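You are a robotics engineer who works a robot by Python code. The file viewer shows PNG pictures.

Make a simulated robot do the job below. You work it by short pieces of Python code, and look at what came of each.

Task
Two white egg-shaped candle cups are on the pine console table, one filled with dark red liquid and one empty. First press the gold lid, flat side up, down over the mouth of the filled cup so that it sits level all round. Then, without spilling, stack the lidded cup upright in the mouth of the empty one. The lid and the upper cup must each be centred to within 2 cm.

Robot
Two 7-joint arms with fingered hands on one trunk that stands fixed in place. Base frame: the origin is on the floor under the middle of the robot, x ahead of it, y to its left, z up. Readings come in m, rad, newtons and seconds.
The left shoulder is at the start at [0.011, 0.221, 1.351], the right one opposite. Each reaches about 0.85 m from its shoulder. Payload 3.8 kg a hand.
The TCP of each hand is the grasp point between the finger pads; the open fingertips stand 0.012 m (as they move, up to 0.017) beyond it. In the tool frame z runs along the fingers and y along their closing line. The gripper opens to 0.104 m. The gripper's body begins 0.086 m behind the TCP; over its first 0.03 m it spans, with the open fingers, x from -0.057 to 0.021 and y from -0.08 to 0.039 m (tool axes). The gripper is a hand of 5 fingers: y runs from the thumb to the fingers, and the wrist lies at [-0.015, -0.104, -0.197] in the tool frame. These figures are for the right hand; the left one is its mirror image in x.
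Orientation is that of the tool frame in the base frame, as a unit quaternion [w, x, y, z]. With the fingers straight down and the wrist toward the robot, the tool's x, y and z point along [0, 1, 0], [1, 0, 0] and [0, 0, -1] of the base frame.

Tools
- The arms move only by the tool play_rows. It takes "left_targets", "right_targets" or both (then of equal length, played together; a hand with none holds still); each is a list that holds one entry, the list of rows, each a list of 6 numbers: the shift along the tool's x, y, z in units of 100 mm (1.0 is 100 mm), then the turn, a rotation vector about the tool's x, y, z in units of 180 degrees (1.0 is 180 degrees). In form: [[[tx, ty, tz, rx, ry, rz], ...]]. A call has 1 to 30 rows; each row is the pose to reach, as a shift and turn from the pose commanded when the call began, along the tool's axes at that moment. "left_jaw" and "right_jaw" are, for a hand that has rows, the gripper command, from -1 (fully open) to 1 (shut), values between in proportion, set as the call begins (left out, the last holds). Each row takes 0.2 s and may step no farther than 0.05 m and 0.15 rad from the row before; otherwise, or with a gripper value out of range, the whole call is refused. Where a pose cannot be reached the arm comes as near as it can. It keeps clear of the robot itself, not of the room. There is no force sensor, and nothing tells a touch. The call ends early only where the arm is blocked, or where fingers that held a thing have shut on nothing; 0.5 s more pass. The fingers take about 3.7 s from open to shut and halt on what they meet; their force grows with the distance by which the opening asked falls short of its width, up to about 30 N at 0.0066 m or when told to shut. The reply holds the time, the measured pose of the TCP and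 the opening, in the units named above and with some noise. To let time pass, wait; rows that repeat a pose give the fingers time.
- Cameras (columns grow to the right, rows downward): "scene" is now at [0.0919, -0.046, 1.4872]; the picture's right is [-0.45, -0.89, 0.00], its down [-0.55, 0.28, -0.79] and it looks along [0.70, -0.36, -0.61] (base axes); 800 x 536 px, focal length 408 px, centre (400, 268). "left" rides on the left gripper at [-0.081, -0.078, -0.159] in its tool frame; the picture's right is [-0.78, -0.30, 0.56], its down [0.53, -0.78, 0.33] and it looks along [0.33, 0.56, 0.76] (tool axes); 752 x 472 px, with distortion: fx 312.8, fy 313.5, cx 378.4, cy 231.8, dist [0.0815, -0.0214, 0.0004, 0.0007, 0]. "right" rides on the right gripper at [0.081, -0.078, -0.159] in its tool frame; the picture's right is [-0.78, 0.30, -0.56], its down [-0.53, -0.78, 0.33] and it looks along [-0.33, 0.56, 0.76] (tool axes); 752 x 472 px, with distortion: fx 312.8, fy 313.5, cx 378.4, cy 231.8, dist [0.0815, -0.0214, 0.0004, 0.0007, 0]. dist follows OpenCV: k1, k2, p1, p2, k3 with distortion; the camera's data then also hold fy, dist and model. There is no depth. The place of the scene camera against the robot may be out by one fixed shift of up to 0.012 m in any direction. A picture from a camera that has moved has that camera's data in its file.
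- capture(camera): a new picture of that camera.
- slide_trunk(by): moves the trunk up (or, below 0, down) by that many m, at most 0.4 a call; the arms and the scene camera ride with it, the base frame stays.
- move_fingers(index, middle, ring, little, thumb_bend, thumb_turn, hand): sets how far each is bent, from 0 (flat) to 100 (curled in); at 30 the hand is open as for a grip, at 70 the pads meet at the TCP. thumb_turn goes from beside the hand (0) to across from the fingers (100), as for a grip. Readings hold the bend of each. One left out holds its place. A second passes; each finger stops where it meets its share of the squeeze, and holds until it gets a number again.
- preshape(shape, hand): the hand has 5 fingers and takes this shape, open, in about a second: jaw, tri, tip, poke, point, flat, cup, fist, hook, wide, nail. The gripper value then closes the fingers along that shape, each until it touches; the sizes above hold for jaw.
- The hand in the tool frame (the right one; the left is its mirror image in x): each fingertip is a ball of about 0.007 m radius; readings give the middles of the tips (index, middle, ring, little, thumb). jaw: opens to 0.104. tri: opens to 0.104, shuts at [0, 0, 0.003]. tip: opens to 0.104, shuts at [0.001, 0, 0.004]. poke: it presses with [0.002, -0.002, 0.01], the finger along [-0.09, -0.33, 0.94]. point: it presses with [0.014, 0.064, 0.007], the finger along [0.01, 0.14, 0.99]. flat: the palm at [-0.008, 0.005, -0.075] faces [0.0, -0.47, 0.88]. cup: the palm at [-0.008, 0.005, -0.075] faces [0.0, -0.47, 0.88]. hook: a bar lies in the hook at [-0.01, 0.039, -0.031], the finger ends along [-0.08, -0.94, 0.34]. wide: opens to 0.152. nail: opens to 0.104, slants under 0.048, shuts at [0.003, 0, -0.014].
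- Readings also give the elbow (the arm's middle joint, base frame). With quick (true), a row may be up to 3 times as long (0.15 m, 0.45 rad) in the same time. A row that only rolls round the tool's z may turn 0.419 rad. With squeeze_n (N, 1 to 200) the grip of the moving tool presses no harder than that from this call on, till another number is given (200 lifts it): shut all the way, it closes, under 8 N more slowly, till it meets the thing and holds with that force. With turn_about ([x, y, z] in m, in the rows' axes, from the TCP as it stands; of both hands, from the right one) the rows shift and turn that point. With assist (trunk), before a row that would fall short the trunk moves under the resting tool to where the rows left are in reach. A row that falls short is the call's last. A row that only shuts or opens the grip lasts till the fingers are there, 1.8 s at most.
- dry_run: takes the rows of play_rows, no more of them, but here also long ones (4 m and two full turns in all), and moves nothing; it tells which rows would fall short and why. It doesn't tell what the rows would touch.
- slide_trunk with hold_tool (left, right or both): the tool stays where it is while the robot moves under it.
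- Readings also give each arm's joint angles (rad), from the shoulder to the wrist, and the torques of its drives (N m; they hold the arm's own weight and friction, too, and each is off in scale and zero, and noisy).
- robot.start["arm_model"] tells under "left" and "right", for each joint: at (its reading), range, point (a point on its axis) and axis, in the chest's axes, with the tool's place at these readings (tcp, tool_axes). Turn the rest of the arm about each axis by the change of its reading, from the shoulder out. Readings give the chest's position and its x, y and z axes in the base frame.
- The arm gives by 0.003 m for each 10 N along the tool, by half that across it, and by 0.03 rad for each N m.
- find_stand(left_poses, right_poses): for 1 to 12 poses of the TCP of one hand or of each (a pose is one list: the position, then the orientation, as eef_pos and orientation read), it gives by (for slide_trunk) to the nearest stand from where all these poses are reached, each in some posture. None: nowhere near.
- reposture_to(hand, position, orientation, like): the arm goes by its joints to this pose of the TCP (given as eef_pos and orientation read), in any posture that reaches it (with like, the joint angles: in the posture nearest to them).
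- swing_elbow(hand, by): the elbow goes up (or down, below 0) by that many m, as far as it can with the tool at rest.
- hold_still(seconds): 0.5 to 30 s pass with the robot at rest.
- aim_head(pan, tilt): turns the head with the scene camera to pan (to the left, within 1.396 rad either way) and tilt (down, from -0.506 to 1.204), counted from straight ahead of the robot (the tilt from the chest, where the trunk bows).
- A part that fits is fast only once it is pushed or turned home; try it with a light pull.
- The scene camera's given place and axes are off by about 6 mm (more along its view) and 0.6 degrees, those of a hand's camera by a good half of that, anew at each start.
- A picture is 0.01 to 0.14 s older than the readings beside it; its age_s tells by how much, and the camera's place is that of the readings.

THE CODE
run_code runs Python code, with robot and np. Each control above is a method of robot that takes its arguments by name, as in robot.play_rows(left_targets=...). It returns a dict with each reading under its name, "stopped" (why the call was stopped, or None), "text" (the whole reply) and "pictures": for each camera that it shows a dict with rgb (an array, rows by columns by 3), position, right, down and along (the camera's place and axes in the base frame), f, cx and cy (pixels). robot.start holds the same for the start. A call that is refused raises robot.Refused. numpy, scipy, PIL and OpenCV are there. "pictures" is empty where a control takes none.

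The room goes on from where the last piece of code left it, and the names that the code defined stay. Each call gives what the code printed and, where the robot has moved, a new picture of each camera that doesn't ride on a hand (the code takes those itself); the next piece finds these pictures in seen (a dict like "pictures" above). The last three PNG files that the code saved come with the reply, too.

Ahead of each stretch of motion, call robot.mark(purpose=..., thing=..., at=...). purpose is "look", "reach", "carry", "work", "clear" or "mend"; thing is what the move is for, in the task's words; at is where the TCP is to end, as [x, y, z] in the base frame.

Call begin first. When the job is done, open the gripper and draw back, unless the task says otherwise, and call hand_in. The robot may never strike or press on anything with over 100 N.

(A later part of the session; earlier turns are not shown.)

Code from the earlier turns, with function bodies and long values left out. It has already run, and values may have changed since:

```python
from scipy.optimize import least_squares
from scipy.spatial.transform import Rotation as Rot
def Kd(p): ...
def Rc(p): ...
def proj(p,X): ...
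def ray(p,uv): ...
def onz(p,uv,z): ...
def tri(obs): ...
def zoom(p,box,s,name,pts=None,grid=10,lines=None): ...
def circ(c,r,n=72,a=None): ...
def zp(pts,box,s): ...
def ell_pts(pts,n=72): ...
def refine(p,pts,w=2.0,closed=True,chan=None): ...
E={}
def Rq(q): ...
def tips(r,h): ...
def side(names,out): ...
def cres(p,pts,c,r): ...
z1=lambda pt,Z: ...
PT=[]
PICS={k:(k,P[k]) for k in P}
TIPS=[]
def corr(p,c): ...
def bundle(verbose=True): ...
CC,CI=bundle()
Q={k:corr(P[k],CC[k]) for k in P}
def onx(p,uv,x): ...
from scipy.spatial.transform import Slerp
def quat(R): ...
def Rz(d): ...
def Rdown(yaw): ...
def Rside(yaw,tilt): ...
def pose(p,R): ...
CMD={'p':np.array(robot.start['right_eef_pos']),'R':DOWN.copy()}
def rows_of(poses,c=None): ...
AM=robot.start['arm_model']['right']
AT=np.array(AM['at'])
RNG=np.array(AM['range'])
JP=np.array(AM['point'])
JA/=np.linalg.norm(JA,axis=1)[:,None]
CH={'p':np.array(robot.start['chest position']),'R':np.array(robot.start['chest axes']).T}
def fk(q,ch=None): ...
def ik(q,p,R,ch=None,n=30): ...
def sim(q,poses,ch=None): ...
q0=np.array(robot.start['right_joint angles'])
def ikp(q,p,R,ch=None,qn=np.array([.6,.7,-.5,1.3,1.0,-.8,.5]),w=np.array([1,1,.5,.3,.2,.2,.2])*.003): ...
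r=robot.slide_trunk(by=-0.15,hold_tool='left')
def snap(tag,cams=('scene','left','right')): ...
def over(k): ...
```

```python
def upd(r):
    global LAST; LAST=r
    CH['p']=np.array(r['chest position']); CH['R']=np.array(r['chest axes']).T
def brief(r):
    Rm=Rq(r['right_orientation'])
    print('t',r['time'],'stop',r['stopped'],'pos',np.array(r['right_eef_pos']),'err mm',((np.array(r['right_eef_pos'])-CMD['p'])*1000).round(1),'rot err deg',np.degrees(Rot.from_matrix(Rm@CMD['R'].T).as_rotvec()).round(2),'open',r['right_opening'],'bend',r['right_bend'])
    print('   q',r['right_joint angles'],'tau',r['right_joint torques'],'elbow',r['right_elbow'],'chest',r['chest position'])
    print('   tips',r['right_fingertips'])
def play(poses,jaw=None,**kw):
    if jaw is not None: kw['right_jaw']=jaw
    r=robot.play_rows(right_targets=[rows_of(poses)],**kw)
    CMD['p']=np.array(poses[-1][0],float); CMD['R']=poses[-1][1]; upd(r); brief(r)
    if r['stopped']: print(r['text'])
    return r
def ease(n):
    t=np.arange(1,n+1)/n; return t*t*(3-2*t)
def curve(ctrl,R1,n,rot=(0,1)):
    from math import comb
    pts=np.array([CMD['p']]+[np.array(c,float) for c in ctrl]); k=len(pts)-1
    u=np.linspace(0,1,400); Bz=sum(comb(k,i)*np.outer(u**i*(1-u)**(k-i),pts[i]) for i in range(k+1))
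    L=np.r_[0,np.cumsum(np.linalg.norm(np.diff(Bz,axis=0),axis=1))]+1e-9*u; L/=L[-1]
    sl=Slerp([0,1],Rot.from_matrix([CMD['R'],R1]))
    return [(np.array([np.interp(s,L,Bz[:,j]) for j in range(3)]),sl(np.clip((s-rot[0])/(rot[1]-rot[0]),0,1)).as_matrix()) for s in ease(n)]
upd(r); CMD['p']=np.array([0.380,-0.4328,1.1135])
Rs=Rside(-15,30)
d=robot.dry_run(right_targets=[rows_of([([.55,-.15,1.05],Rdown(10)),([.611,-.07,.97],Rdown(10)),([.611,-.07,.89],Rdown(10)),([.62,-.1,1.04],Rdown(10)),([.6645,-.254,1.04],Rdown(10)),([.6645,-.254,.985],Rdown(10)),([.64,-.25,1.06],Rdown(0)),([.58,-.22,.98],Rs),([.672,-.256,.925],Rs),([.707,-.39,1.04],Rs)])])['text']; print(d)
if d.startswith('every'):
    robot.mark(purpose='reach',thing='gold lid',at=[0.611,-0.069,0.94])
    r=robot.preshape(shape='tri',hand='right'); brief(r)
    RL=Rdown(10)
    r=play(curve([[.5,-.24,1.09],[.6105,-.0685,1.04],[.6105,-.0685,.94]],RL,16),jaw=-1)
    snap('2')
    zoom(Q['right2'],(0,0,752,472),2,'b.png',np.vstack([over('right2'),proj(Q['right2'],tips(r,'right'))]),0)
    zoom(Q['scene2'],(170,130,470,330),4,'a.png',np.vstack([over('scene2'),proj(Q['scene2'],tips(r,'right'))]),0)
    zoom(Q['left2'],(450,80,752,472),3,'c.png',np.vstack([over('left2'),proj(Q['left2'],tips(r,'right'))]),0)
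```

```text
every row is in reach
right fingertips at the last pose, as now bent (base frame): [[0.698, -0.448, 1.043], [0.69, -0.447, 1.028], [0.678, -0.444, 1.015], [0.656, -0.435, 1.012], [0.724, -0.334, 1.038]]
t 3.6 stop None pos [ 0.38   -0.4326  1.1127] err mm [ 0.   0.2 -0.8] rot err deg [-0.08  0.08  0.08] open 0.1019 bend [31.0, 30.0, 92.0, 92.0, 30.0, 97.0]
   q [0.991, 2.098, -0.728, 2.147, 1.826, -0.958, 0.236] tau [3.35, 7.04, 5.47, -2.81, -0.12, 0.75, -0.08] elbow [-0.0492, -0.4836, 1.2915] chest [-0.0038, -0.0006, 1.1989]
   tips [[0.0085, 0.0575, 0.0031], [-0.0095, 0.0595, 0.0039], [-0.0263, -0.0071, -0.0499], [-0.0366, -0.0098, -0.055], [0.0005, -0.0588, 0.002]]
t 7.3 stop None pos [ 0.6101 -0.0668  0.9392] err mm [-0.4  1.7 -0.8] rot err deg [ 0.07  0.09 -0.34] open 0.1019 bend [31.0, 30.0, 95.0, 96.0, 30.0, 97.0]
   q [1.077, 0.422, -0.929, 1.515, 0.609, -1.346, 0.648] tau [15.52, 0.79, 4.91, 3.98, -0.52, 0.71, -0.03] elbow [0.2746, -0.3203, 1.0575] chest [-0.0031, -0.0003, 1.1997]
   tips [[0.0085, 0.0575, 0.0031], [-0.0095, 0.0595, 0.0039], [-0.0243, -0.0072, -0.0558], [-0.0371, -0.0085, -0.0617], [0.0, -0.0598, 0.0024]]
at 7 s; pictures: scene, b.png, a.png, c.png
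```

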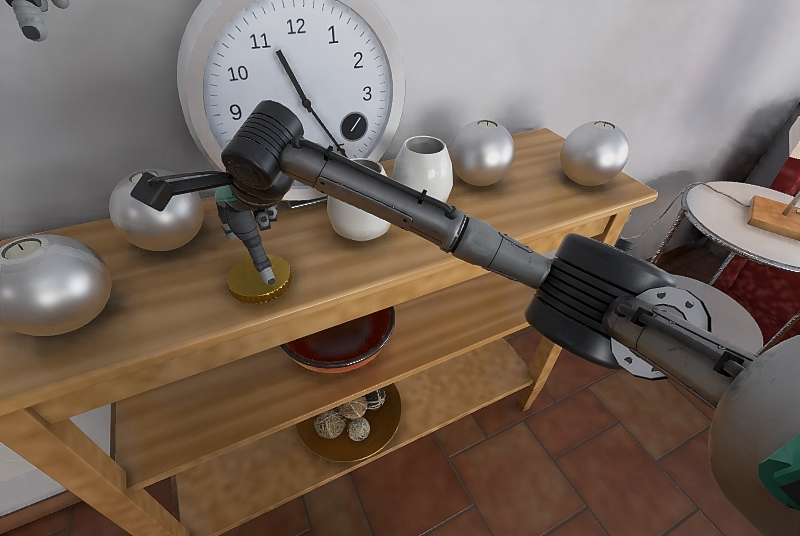

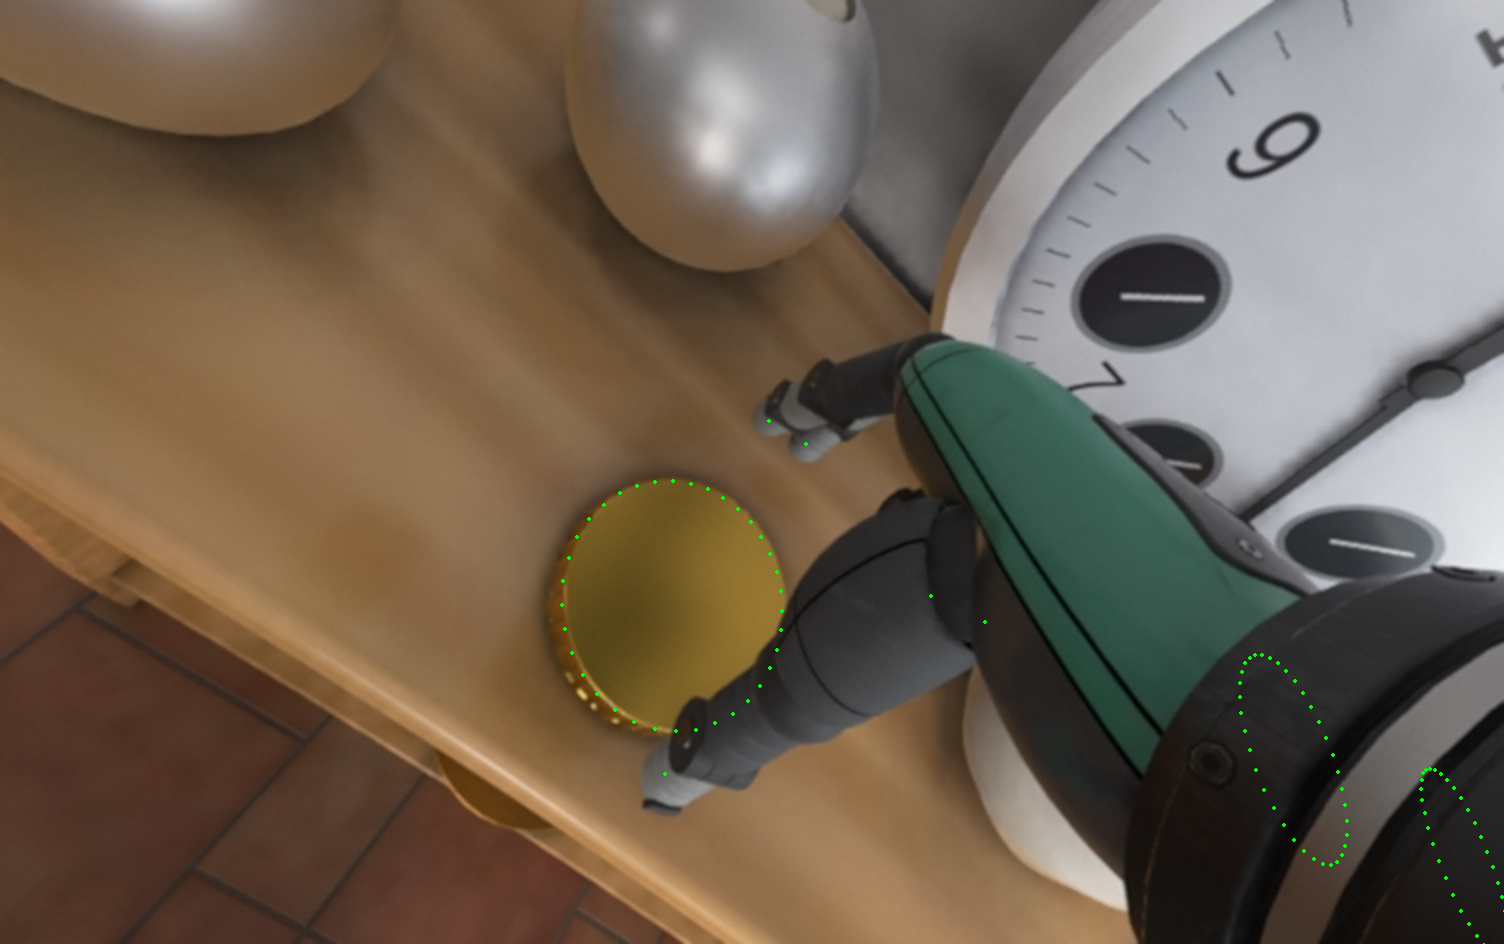

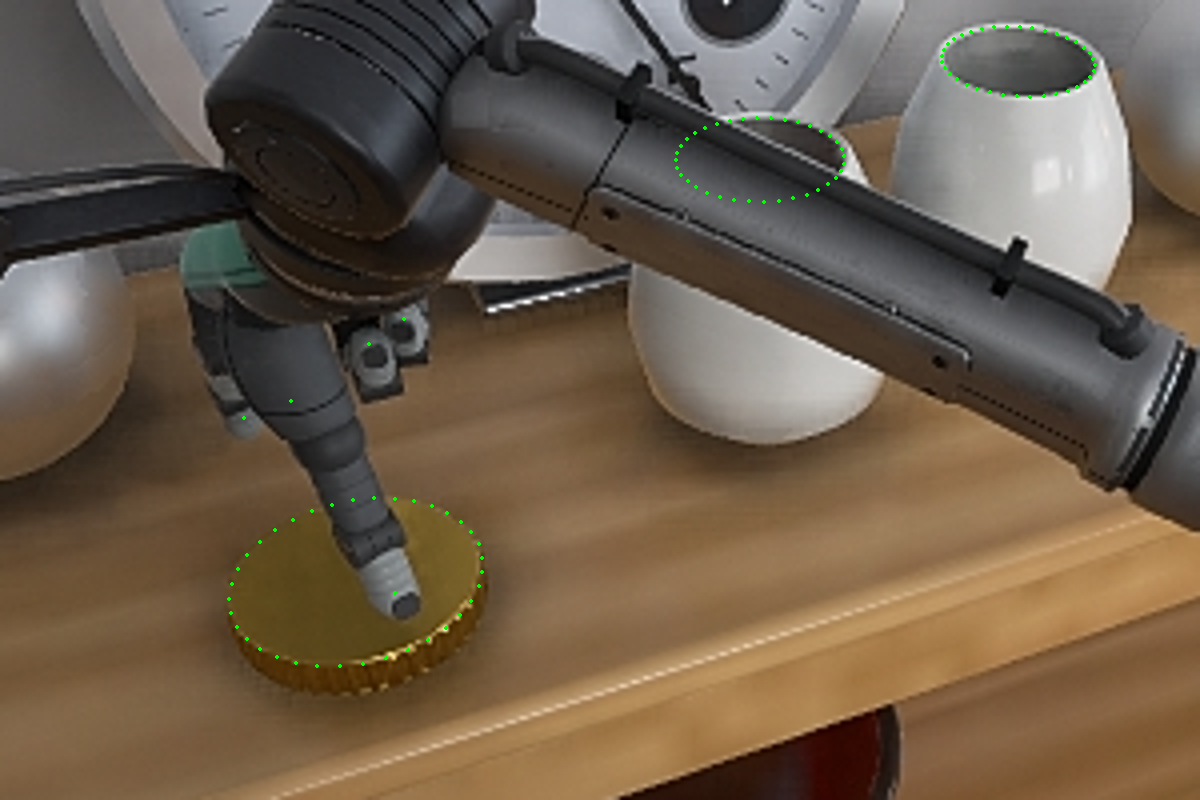

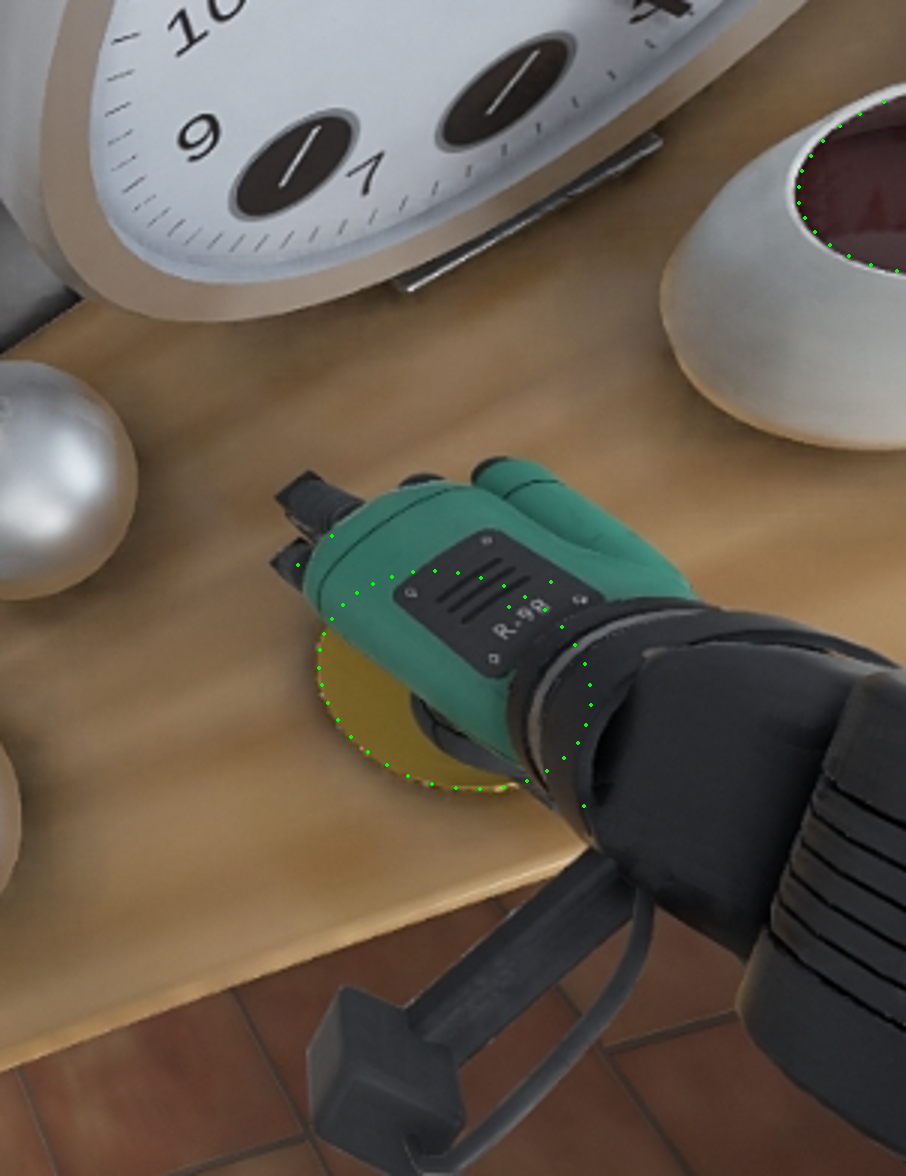

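```python
pts=proj(Q['right2'],circ(CI['lid'][:3],CI['lid'][3],72))
e=refine(Q['right2'],pts,2.0)
keep=(e[:,1]<300)&(e[:,0]>292)
E['lid','right2']=np.vstack([e[keep]])
for o in ['lid','m1','m2']:
    E[o,'scene1']=refine(Q['scene1'],proj(Q['scene1'],circ(CI[o][:3],CI[o][3],72)),1.0)
PT[9][0]['right2']=(1121/2-.5,296/2-.5); PT[10][0]['right2']=(1205/2-.5,299/2-.5)
PT[12][0]['right2']=(1201/2-.5,466/2-.5); PT[13][0]['right2']=(1330/2-.5,541/2-.5); PT[14][0]['right2']=(1414/2-.5,555/2-.5)
t2=tips(LAST,'right')
TIPS+= [('right2',t2[0],(384,209.5),2),('right2',t2[1],(402.5,222.3),2),('scene2',t2[0],(170+244/4-.5,130+421/4-.5),1),('scene2',t2[4],(170+396/4-.5,130+594/4-.5),1.5)]
CC,CI=bundle()
Q={k:corr(p,CC[c]) for k,(c,p) in PICS.items()}
L=CI['lid']
zoom(Q['right2'],(260,180,430,410),5,'b.png',np.vstack([proj(Q['right2'],circ(L[:3],L[3])),proj(Q['right2'],circ(L[:3]-[0,0,.014],L[3]))]),0)
```

```text
rms 0.3760401467556768 max 1.5433830638853254
scene [-0.0015  0.0019  0.0137  0.008   0.0108  0.0003]
left [-0.0011  0.0014  0.0016  0.0011  0.0018 -0.0009]
right [ 0.0024  0.0018 -0.0036  0.0029 -0.0023  0.0007]
lid [ 0.6113 -0.0697  0.8956  0.0446] [0.0011 0.0005 0.0011 0.0001]
m1 [ 0.6643 -0.2538  0.9996  0.0321] [0.001  0.0006 0.0008 0.0002]
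m2 [ 0.6981 -0.3859  0.9998  0.0323] [0.0013 0.0008 0.0009 0.0002]
[[ 5.3720e-01 -4.7130e-01  1.0000e-04]
 [ 5.3920e-01 -6.1860e-01  1.0000e-04]
 [ 5.3480e-01 -7.6590e-01  3.0000e-04]
 [ 3.8790e-01 -7.7170e-01 -2.0000e-04]
 [ 3.8660e-01 -1.0632e+00  0.0000e+00]
 [ 2.3840e-01 -1.0706e+00  1.0000e-04]
 [ 5.3450e-01 -1.3628e+00  2.0000e-04]
 [ 5.3800e-01 -9.1820e-01 -1.0000e-04]
 [ 5.6040e-01 -7.8630e-01 -1.0000e-04]
 [ 7.8920e-01 -1.2830e-01  1.0034e+00]
 [ 7.8880e-01 -1.4650e-01  1.0249e+00]
 [ 7.8950e-01 -2.0870e-01  9.6150e-01]
 [ 7.8950e-01 -2.2650e-01  9.8300e-01]
 [ 7.8870e-01 -2.8830e-01  1.0037e+00]
 [ 7.8930e-01 -3.0670e-01  1.0246e+00]
 [ 7.7350e-01 -1.6210e-01  8.8710e-01]
 [ 7.7190e-01  4.1100e-02  9.9910e-01]
 [ 6.5160e-01  1.7140e-01  9.9840e-01]
 [ 7.2730e-01 -5.3740e-01  1.0044e+00]
 [ 8.8050e-01  3.2060e-01  8.7440e-01]]
[-0.   0.7  0.3  1.3  0.1  0.5  0.6  0.2  0.5 -0.6  0.6 -0.5 -0.9  0.1
  0.   0.2 -0.   0.7  0.1  0.1 -0.3  0.3 -0.5  0.3  0.3  0.   0.4 -0.1
  0.7  0.5  0.4 -1.1  0.3 -0.1  0.4 -0.5  0.1  0.  -0.2  0.2]
at 7 s; pictures: b.png
```

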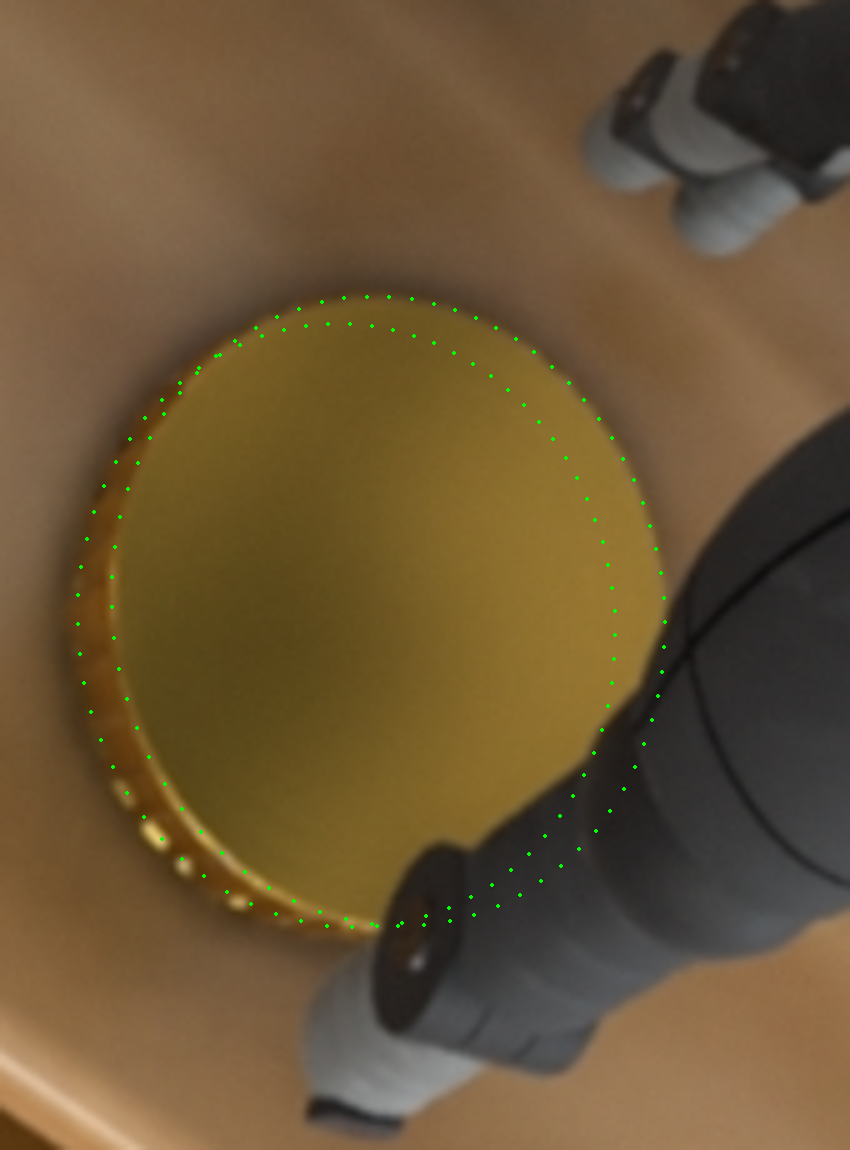

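```python
g=np.array([.6116,-.0707,.8946])
robot.mark(purpose='reach',thing='gold lid',at=g.tolist())
r=play(curve([[g[0],g[1],.92],g],RL,5))
if abs(np.array(r['right_eef_pos'])-[.6113,-.0697,.894]).max()<.003:
    r=play([(g,RL)],jaw=1,squeeze_n=25)
snap('3')
zoom(Q['right3'],(280,170,520,420),4,'t1.png',np.vstack([over('right3'),proj(Q['right3'],tips(r,'right'))]),0)
zoom(Q['scene3'],(205,220,315,330),8,'t2.png',np.vstack([over('scene3'),proj(Q['scene3'],tips(r,'right'))]),0)
side(['t1.png','t2.png'],'a.png')
```

```text
t 8.6 stop None pos [ 0.6125 -0.0713  0.8938] err mm [ 0.9 -0.6 -0.8] rot err deg [0.24 0.1  0.23] open 0.1018 bend [31.0, 30.0, 95.0, 96.0, 30.0, 97.0]
   q [1.011, 0.419, -0.949, 1.468, 0.565, -1.244, 0.639] tau [14.48, 1.0, 4.34, 3.62, -0.42, 0.54, -0.03] elbow [0.2668, -0.3174, 1.0417] chest [-0.0033, -0.0004, 1.1997]
   tips [[0.0085, 0.0575, 0.0031], [-0.0095, 0.0595, 0.0039], [-0.0243, -0.0072, -0.0558], [-0.0371, -0.0085, -0.0617], [0.0, -0.0598, 0.0024]]
t 10.3 stop None pos [ 0.6125 -0.0716  0.8938] err mm [ 0.9 -0.9 -0.8] rot err deg [0.16 0.01 0.23] open 0.0843 bend [38.0, 38.0, 98.0, 100.0, 37.0, 98.0]
   q [1.011, 0.421, -0.949, 1.47, 0.564, -1.243, 0.641] tau [14.2, 0.48, 4.1, 3.57, -0.14, 0.29, -0.06] elbow [0.2678, -0.3181, 1.041] chest [-0.0033, -0.0004, 1.1997]
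   tips [[0.0086, 0.0481, 0.0037], [-0.0085, 0.0491, 0.0043], [-0.0253, -0.0062, -0.0601], [-0.036, -0.0083, -0.0667], [0.0002, -0.0491, 0.003]]
at 10 s; pictures: scene, a.png
```

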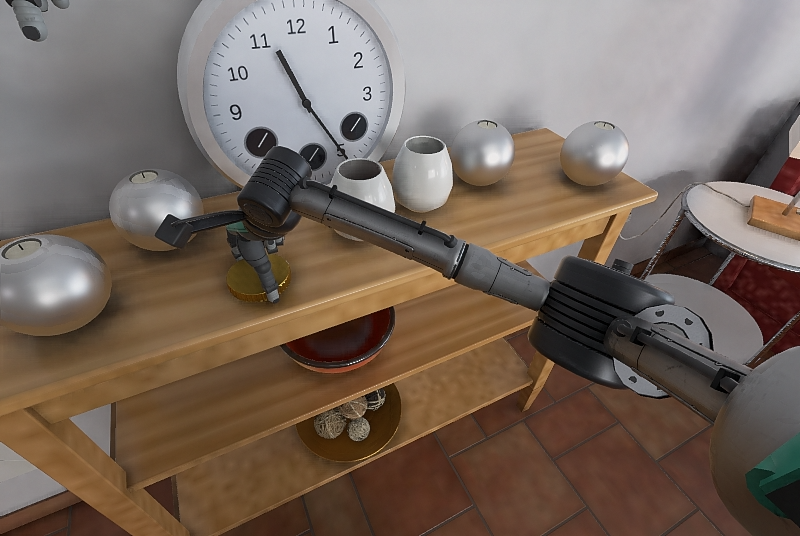

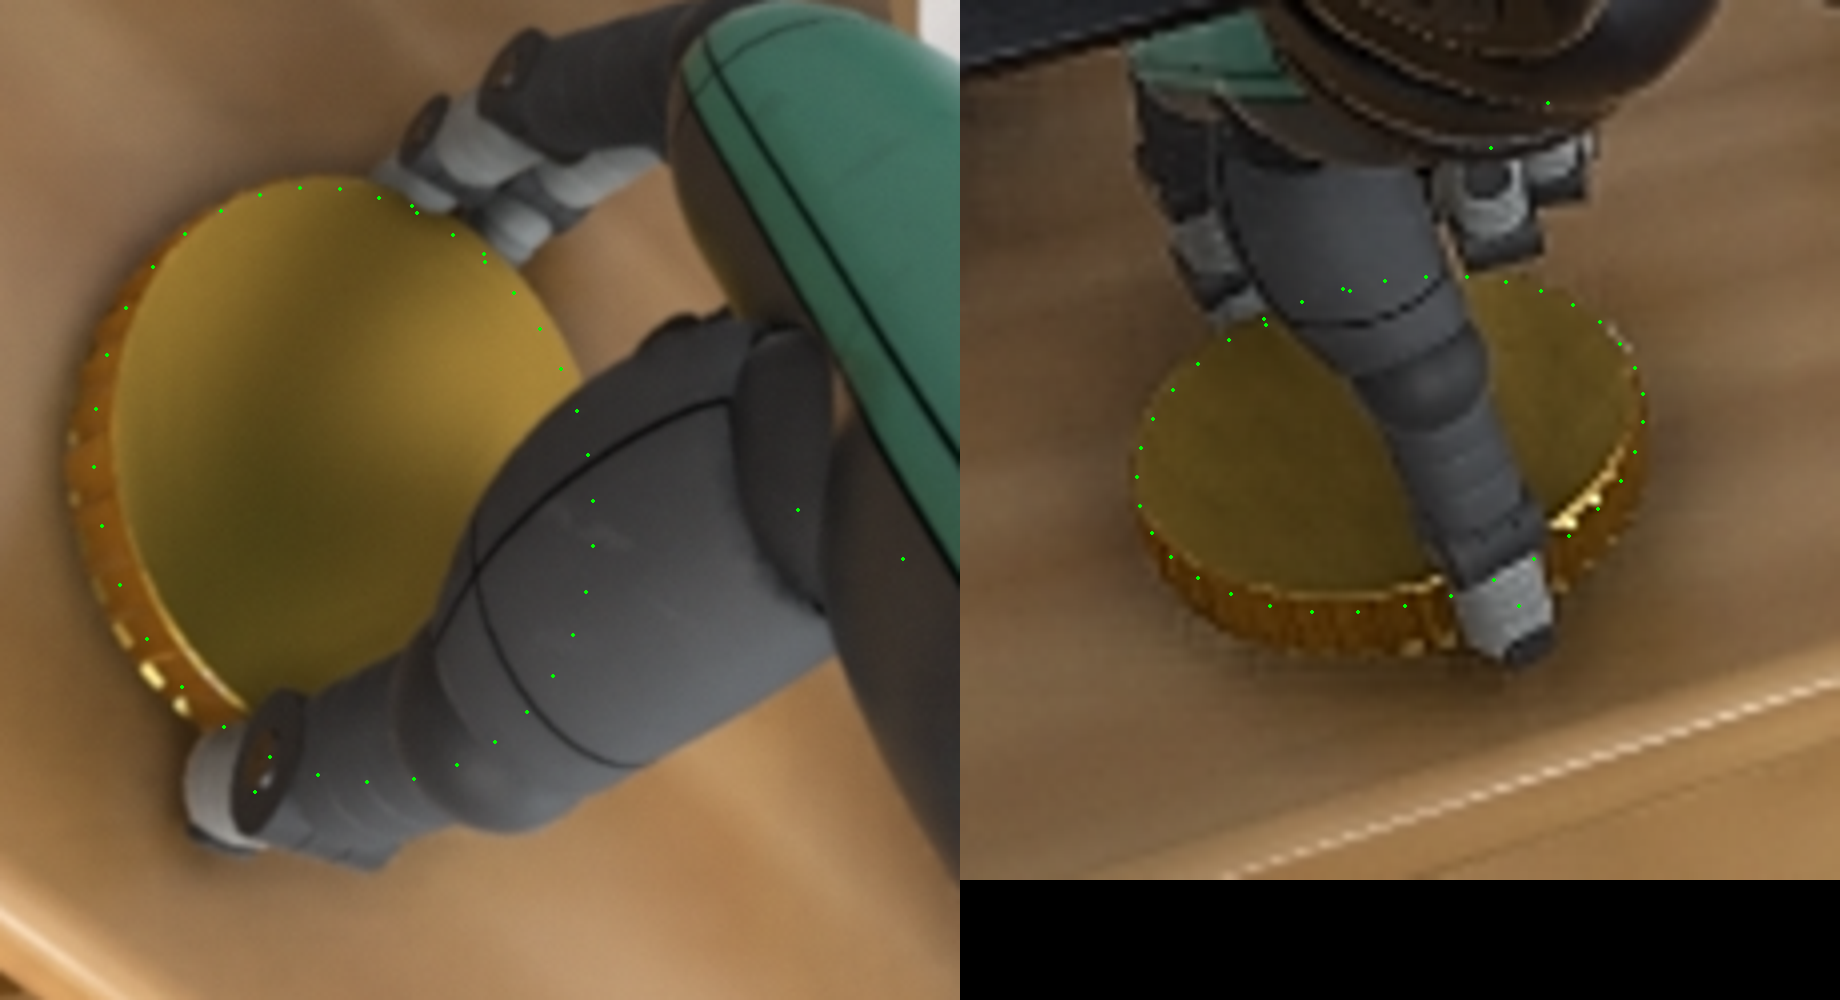

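```python
M1=CI['m1'][:3].copy(); M2=CI['m2'][:3].copy()
h=np.array([M1[0]-.0005,M1[1],1.03])
path=curve([[g[0],g[1],1.05],[.635,-.15,1.08],[h[0],h[1],1.07],h],RL,14)
for p,_ in path: print(p.round(3),np.linalg.norm(p[:2]-M1[:2]).round(3))
ok=all(p[2]>1.025 or np.linalg.norm(p[:2]-M1[:2])>.125 for p,_ in path)
if ok:
    robot.mark(purpose='carry',thing='gold lid',at=h.tolist())
    r=play(path)
    snap('4')
    zoom(Q['right4'],(280,170,520,420),4,'t1.png',np.vstack([over('right4'),proj(Q['right4'],tips(r,'right'))]),0)
    zoom(Q['scene4'],(305,110,415,230),8,'t2.png',np.vstack([over('scene4'),proj(Q['scene4'],tips(r,'right'))]),0)
    side(['t1.png','t2.png'],'a.png')
    zoom(Q['left4'],(620,40,752,250),5,'c.png',over('left4'),0)
```

```text
[ 0.612 -0.071  0.899] 0.191
[ 0.612 -0.071  0.912] 0.19
[ 0.612 -0.073  0.932] 0.189
[ 0.613 -0.077  0.956] 0.184
[ 0.616 -0.085  0.984] 0.176
[ 0.62  -0.099  1.012] 0.161
[ 0.626 -0.122  1.036] 0.138
[ 0.634 -0.149  1.052] 0.109
[ 0.643 -0.179  1.06 ] 0.078
[ 0.651 -0.207  1.061] 0.048
[ 0.657 -0.231  1.055] 0.024
[ 0.662 -0.247  1.045] 0.007
[ 0.664 -0.253  1.035] 0.001
[ 0.664 -0.254  1.03 ] 0.0
t 13.7 stop None pos [ 0.6641 -0.2537  1.0283] err mm [ 0.3  0.1 -1.7] rot err deg [0.15 0.18 0.23] open 0.0841 bend [38.0, 38.0, 100.0, 100.0, 37.0, 98.0]
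   q [1.215, 0.623, -0.698, 1.281, 0.89, -1.354, 0.185] tau [17.14, 2.15, 4.32, 3.61, -0.19, 0.86, -0.07] elbow [0.2717, -0.3764, 1.1087] chest [-0.0032, -0.0005, 1.1996]
   tips [[0.0083, 0.0484, 0.0038], [-0.0089, 0.0479, 0.004], [-0.0248, -0.0043, -0.0649], [-0.037, -0.0062, -0.072], [0.0002, -0.0491, 0.003]]
at 14 s; pictures: scene, a.png, c.png
```

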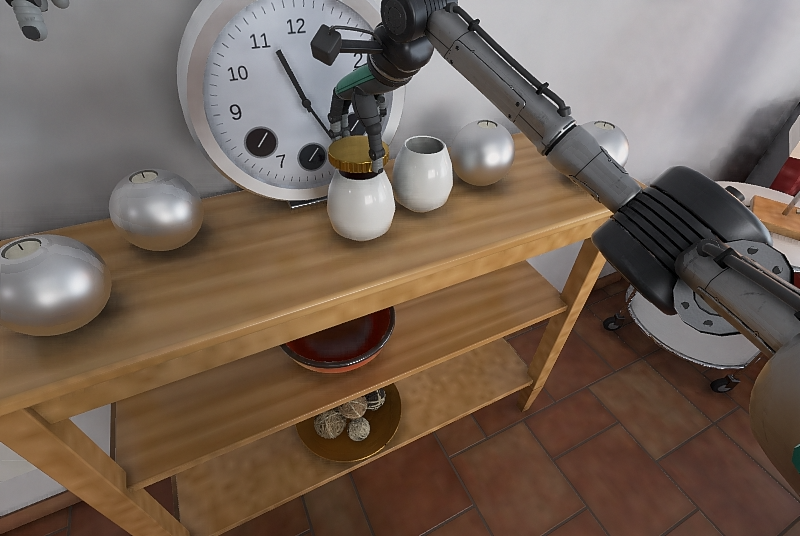

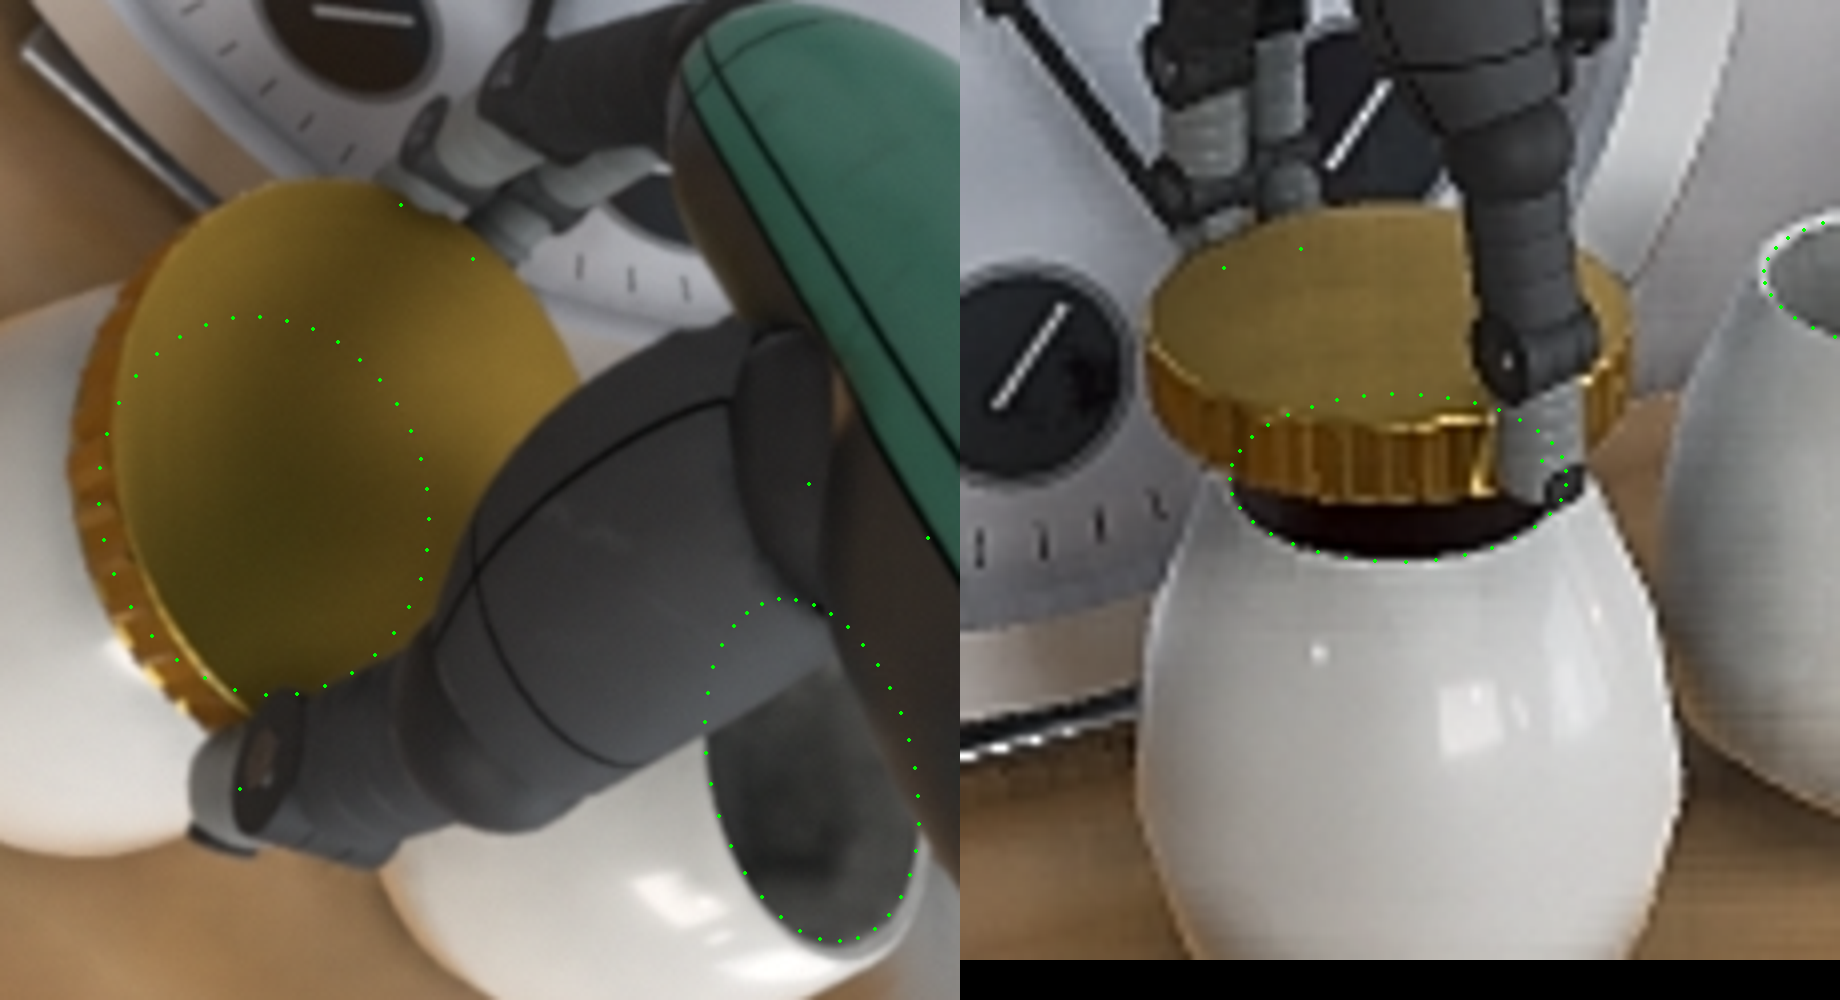

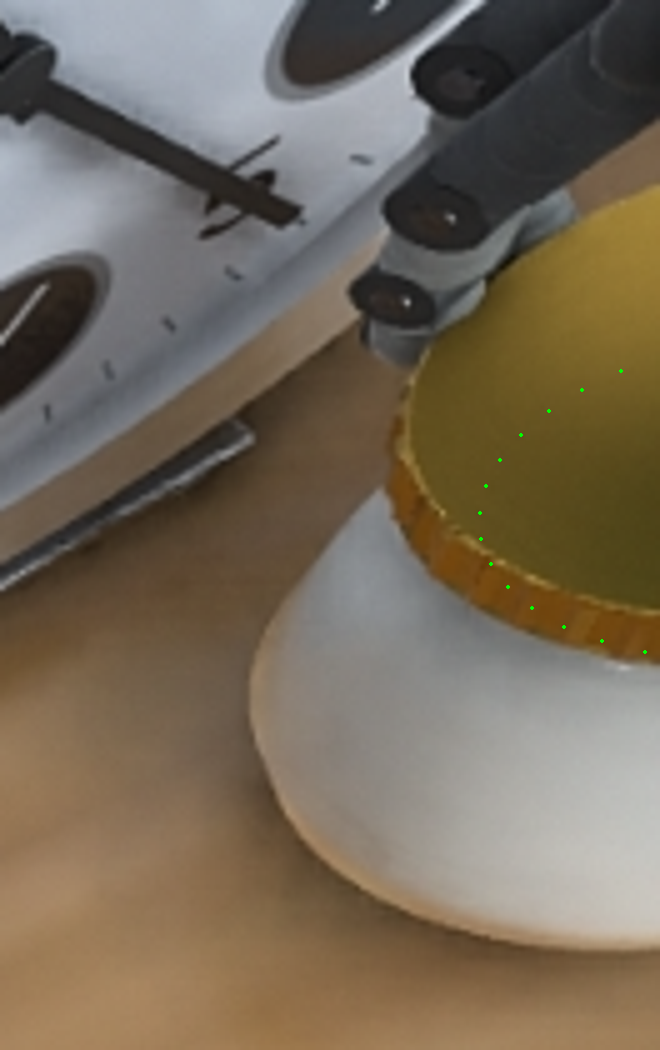

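```python
def circ3(c,r,t,n=72,dz=0):
    R=Rot.from_rotvec([t[0],t[1],0]).as_matrix(); return c+circ([0,0,dz],r,n)@R.T
def cres3(p,pts,c,r,t,dz=0):
    R=Rot.from_rotvec([t[0],t[1],0]).as_matrix(); n=R[:,2]; c=c+n*dz
    v=ray(p,pts); X=p['position']+v*(((c-p['position'])@n)/(v@n))[:,None]
    d=np.linalg.norm(X-c,axis=1); Y=c+(X-c)*(r/d)[:,None]
    return np.linalg.norm(proj(p,Y)-pts,axis=1)*np.sign(d-r)
def fitlid(obs,x0):
    f=lambda x:np.concatenate([cres3(Q[k],pts,x[:3],rr,x[3:5],dz)*w for k,pts,rr,dz,w in obs])
    s=least_squares(f,x0,loss='soft_l1',x_scale=.01); print('centre',s.x[:3].round(4),'tilt deg',np.degrees(s.x[3:]).round(2),'rms',s.fun.std().round(2)); return s.x
oR=zp([(200,222),(250,190),(320,179),(370,188),(520,280),(555,332),(578,380),(160,275),(130,350),(117,440),(122,520),(145,595),(185,655),(235,706)],(280,170),4)
oS=zp([(x-960,y) for x,y in [(1147,325),(1160,282),(1200,250),(1270,220),(1350,206),(1440,207),(1590,250),(1625,290),(1632,325),(1612,370),(1480,420),(1400,428),(1300,418),(1220,396),(1170,365)]],(305,110),8)
oSb=zp([(x-960,y) for x,y in [(1150,405),(1180,445),(1230,475),(1300,496),(1380,504),(1470,498),(1600,452),(1625,420)]],(305,110),8)
oL=zp([(650,187),(590,212),(520,258),(460,312),(420,365),(405,420),(415,475),(450,525),(520,572),(590,600),(650,612)],(620,40),5)
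x0=np.r_[.664,-.254,1.032,0,0]
xl=fitlid([('right4',oR,.0446,0,.5),('scene4',oS,.0446,0,1),('scene4',oSb,.0446,-.0155,.5),('left4',oL,.0446,0,.7)],x0)
fitlid([('right4',oR,.0446,0,.5)],x0);fitlid([('scene4',oS,.0446,0,1)],x0);fitlid([('scene4',oS,.0446,0,1),('left4',oL,.0446,0,.7)],x0)
print(M1)
Eo=zp([(708,740),(715,800),(745,875),(790,925),(840,943),(885,920),(912,870),(919,825)],(280,170),4)
print(least_squares(lambda x:cres(Q['right4'],Eo,np.r_[x,M2[2]],.0322),M2[:2]).x,M2)
```

```text
centre [ 0.6664 -0.2541  1.0322] tilt deg [0.04 0.13] rms 0.37
centre [ 0.6652 -0.2541  1.0334] tilt deg [1.3  0.79] rms 0.35
centre [ 0.6625 -0.2531  1.0343] tilt deg [0.2  0.19] rms 0.26
centre [ 0.6668 -0.2542  1.0321] tilt deg [-0.3   0.13] rms 0.33
[ 0.66427939 -0.25380794  0.99963548]
[ 0.69789355 -0.38618653] [ 0.6981395  -0.38592785  0.9998257 ]
at 14 s; pictures: none, as the robot has not moved
```

```python
def force(r,r0):
    J=fk(np.array(r['right_joint angles']))[2]; dt=np.array(r['right_joint torques'])-np.array(r0['right_joint torques'])
    return -np.linalg.lstsq(J[:3].T,dt,rcond=None)[0].round(1)
rfree=LAST
c=np.array([h[0]-.0016,h[1]+.0002,1.002])
robot.mark(purpose='carry',thing='gold lid',at=c.tolist())
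r=play(curve([[c[0],c[1],1.022],c],RL,6)); print(force(r,rfree)); rtouch=r
if r['right_eef_pos'][2]-c[2]<.002:
    c2=c-[0,0,.007]
    robot.mark(purpose='work',thing='gold lid',at=c2.tolist())
    r=play(curve([c2],RL,4)); print(force(r,rfree),force(r,rtouch))
def look(t):
    snap(t); Lp=circ(M1+[0,0,.002],.0446,48)
    zoom(Q['right'+t],(280,170,520,420),4,'t1.png',proj(Q['right'+t],Lp),0)
    zoom(Q['scene'+t],(305,125,415,250),8,'t2.png',proj(Q['scene'+t],Lp),0)
    side(['t1.png','t2.png'],'a.png')
    zoom(Q['left'+t],(620,40,752,250),5,'c.png',proj(Q['left'+t],Lp),0)
look('5')
```

```text
t 15.4 stop None pos [ 0.6619 -0.2518  1.0006] err mm [-0.3  1.8 -1.4] rot err deg [0.15 0.18 0.23] open 0.0841 bend [38.0, 38.0, 100.0, 100.0, 37.0, 98.0]
   q [1.154, 0.634, -0.7, 1.304, 0.874, -1.306, 0.194] tau [16.6, 3.09, 4.63, 3.66, -0.08, 0.73, -0.08] elbow [0.2615, -0.3803, 1.0932] chest [-0.0032, -0.0005, 1.1996]
   tips [[0.0083, 0.0484, 0.0038], [-0.0089, 0.0479, 0.004], [-0.0248, -0.0043, -0.0649], [-0.037, -0.0062, -0.072], [0.0002, -0.0491, 0.003]]
[ 2.2  1.1 -0.3]
t 16.4 stop None pos [ 0.663  -0.2508  0.9981] err mm [0.8 2.8 3.1] rot err deg [ 0.28 -0.38  0.23] open 0.0841 bend [38.0, 39.0, 100.0, 100.0, 38.0, 99.0]
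   q [1.145, 0.634, -0.698, 1.302, 0.871, -1.292, 0.194] tau [12.35, 2.87, 2.67, 2.58, -0.06, 0.11, -0.09] elbow [0.259, -0.3792, 1.0928] chest [-0.0027, -0.0005, 1.1995]
   tips [[0.0083, 0.0484, 0.0038], [-0.0089, 0.0481, 0.0031], [-0.0248, -0.0043, -0.0649], [-0.037, -0.0062, -0.072], [-0.0009, -0.0501, 0.0026]]
[3.  0.8 5.8] [ 0.8 -0.3  6.1]
at 16 s; pictures: scene, a.png, c.png
```

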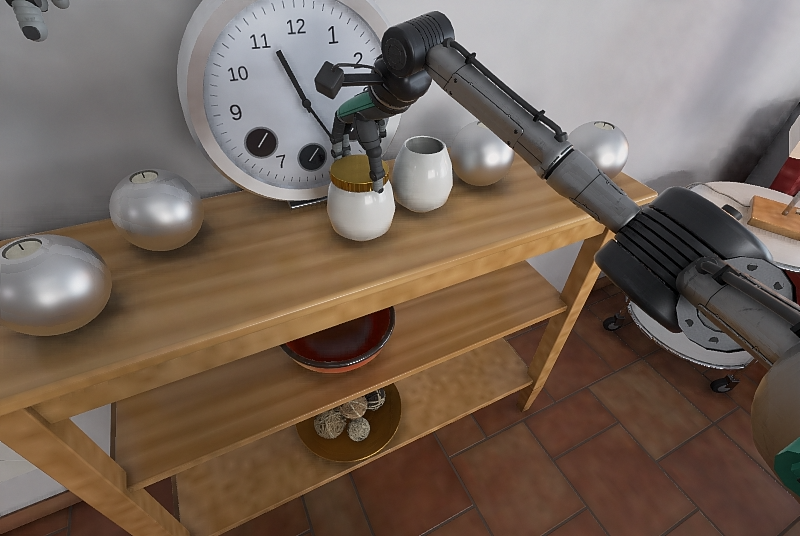

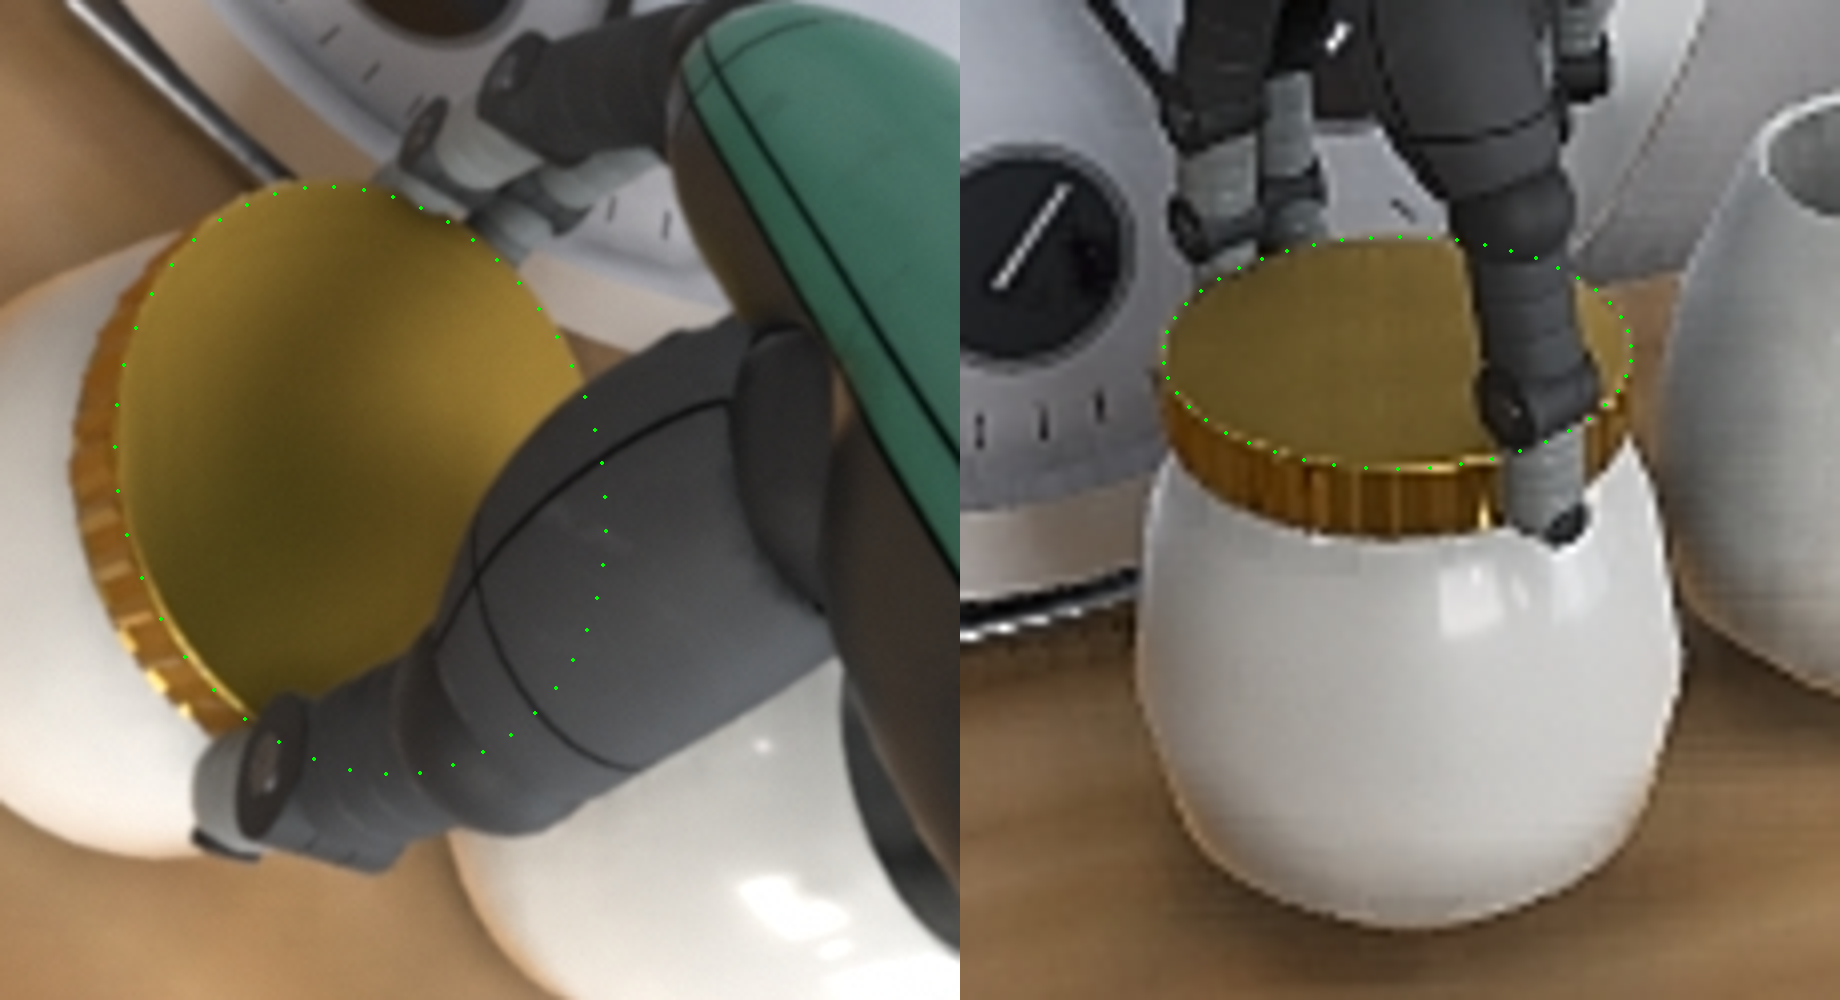

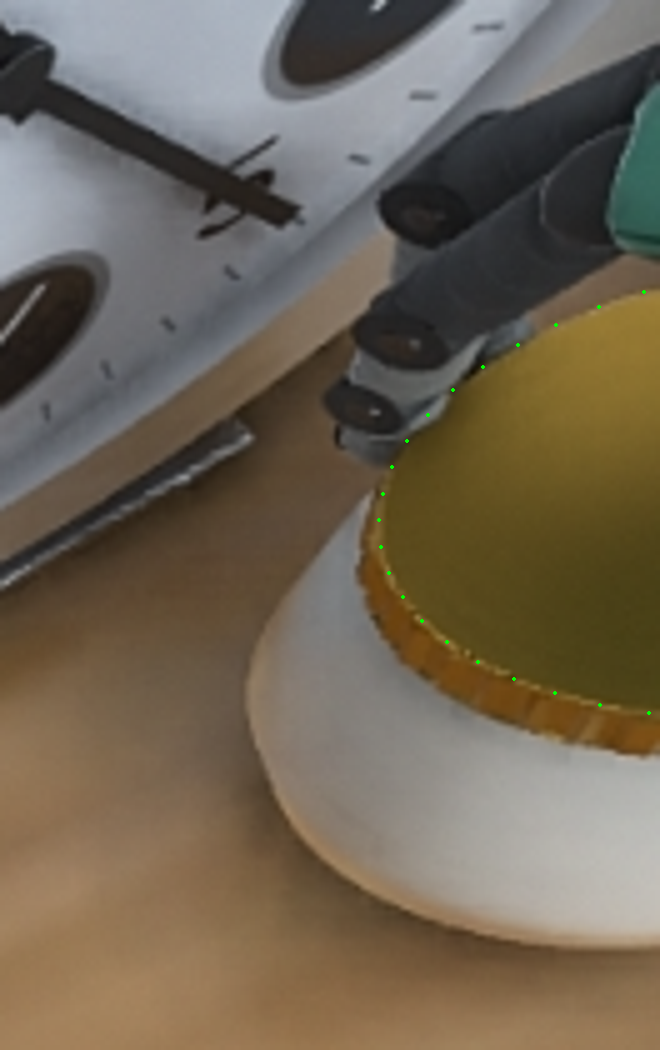

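```python
c3=c-[0,0,.016]
robot.mark(purpose='work',thing='gold lid',at=c3.tolist())
r=play(curve([c3],RL,5),squeeze_n=30); print(force(r,rtouch))
look('6')
```

```text
t 17.6 stop None pos [ 0.6623 -0.2531  0.9976] err mm [ 0.1  0.5 11.6] rot err deg [ 0.38 -0.62 -0.02] open 0.0835 bend [39.0, 39.0, 100.0, 100.0, 39.0, 99.0]
   q [1.14, 0.634, -0.696, 1.302, 0.869, -1.283, 0.194] tau [5.8, 2.04, -0.6, 0.21, 0.05, -0.96, -0.3] elbow [0.2607, -0.3808, 1.0896] chest [-0.0054, 0.0002, 1.1986]
   tips [[0.0083, 0.0484, 0.0038], [-0.009, 0.0481, 0.0039], [-0.0248, -0.0043, -0.0649], [-0.037, -0.0062, -0.072], [-0.0009, -0.0501, 0.0026]]
[ 0.2 -1.1 16.5]
at 18 s; pictures: scene, a.png, c.png
```

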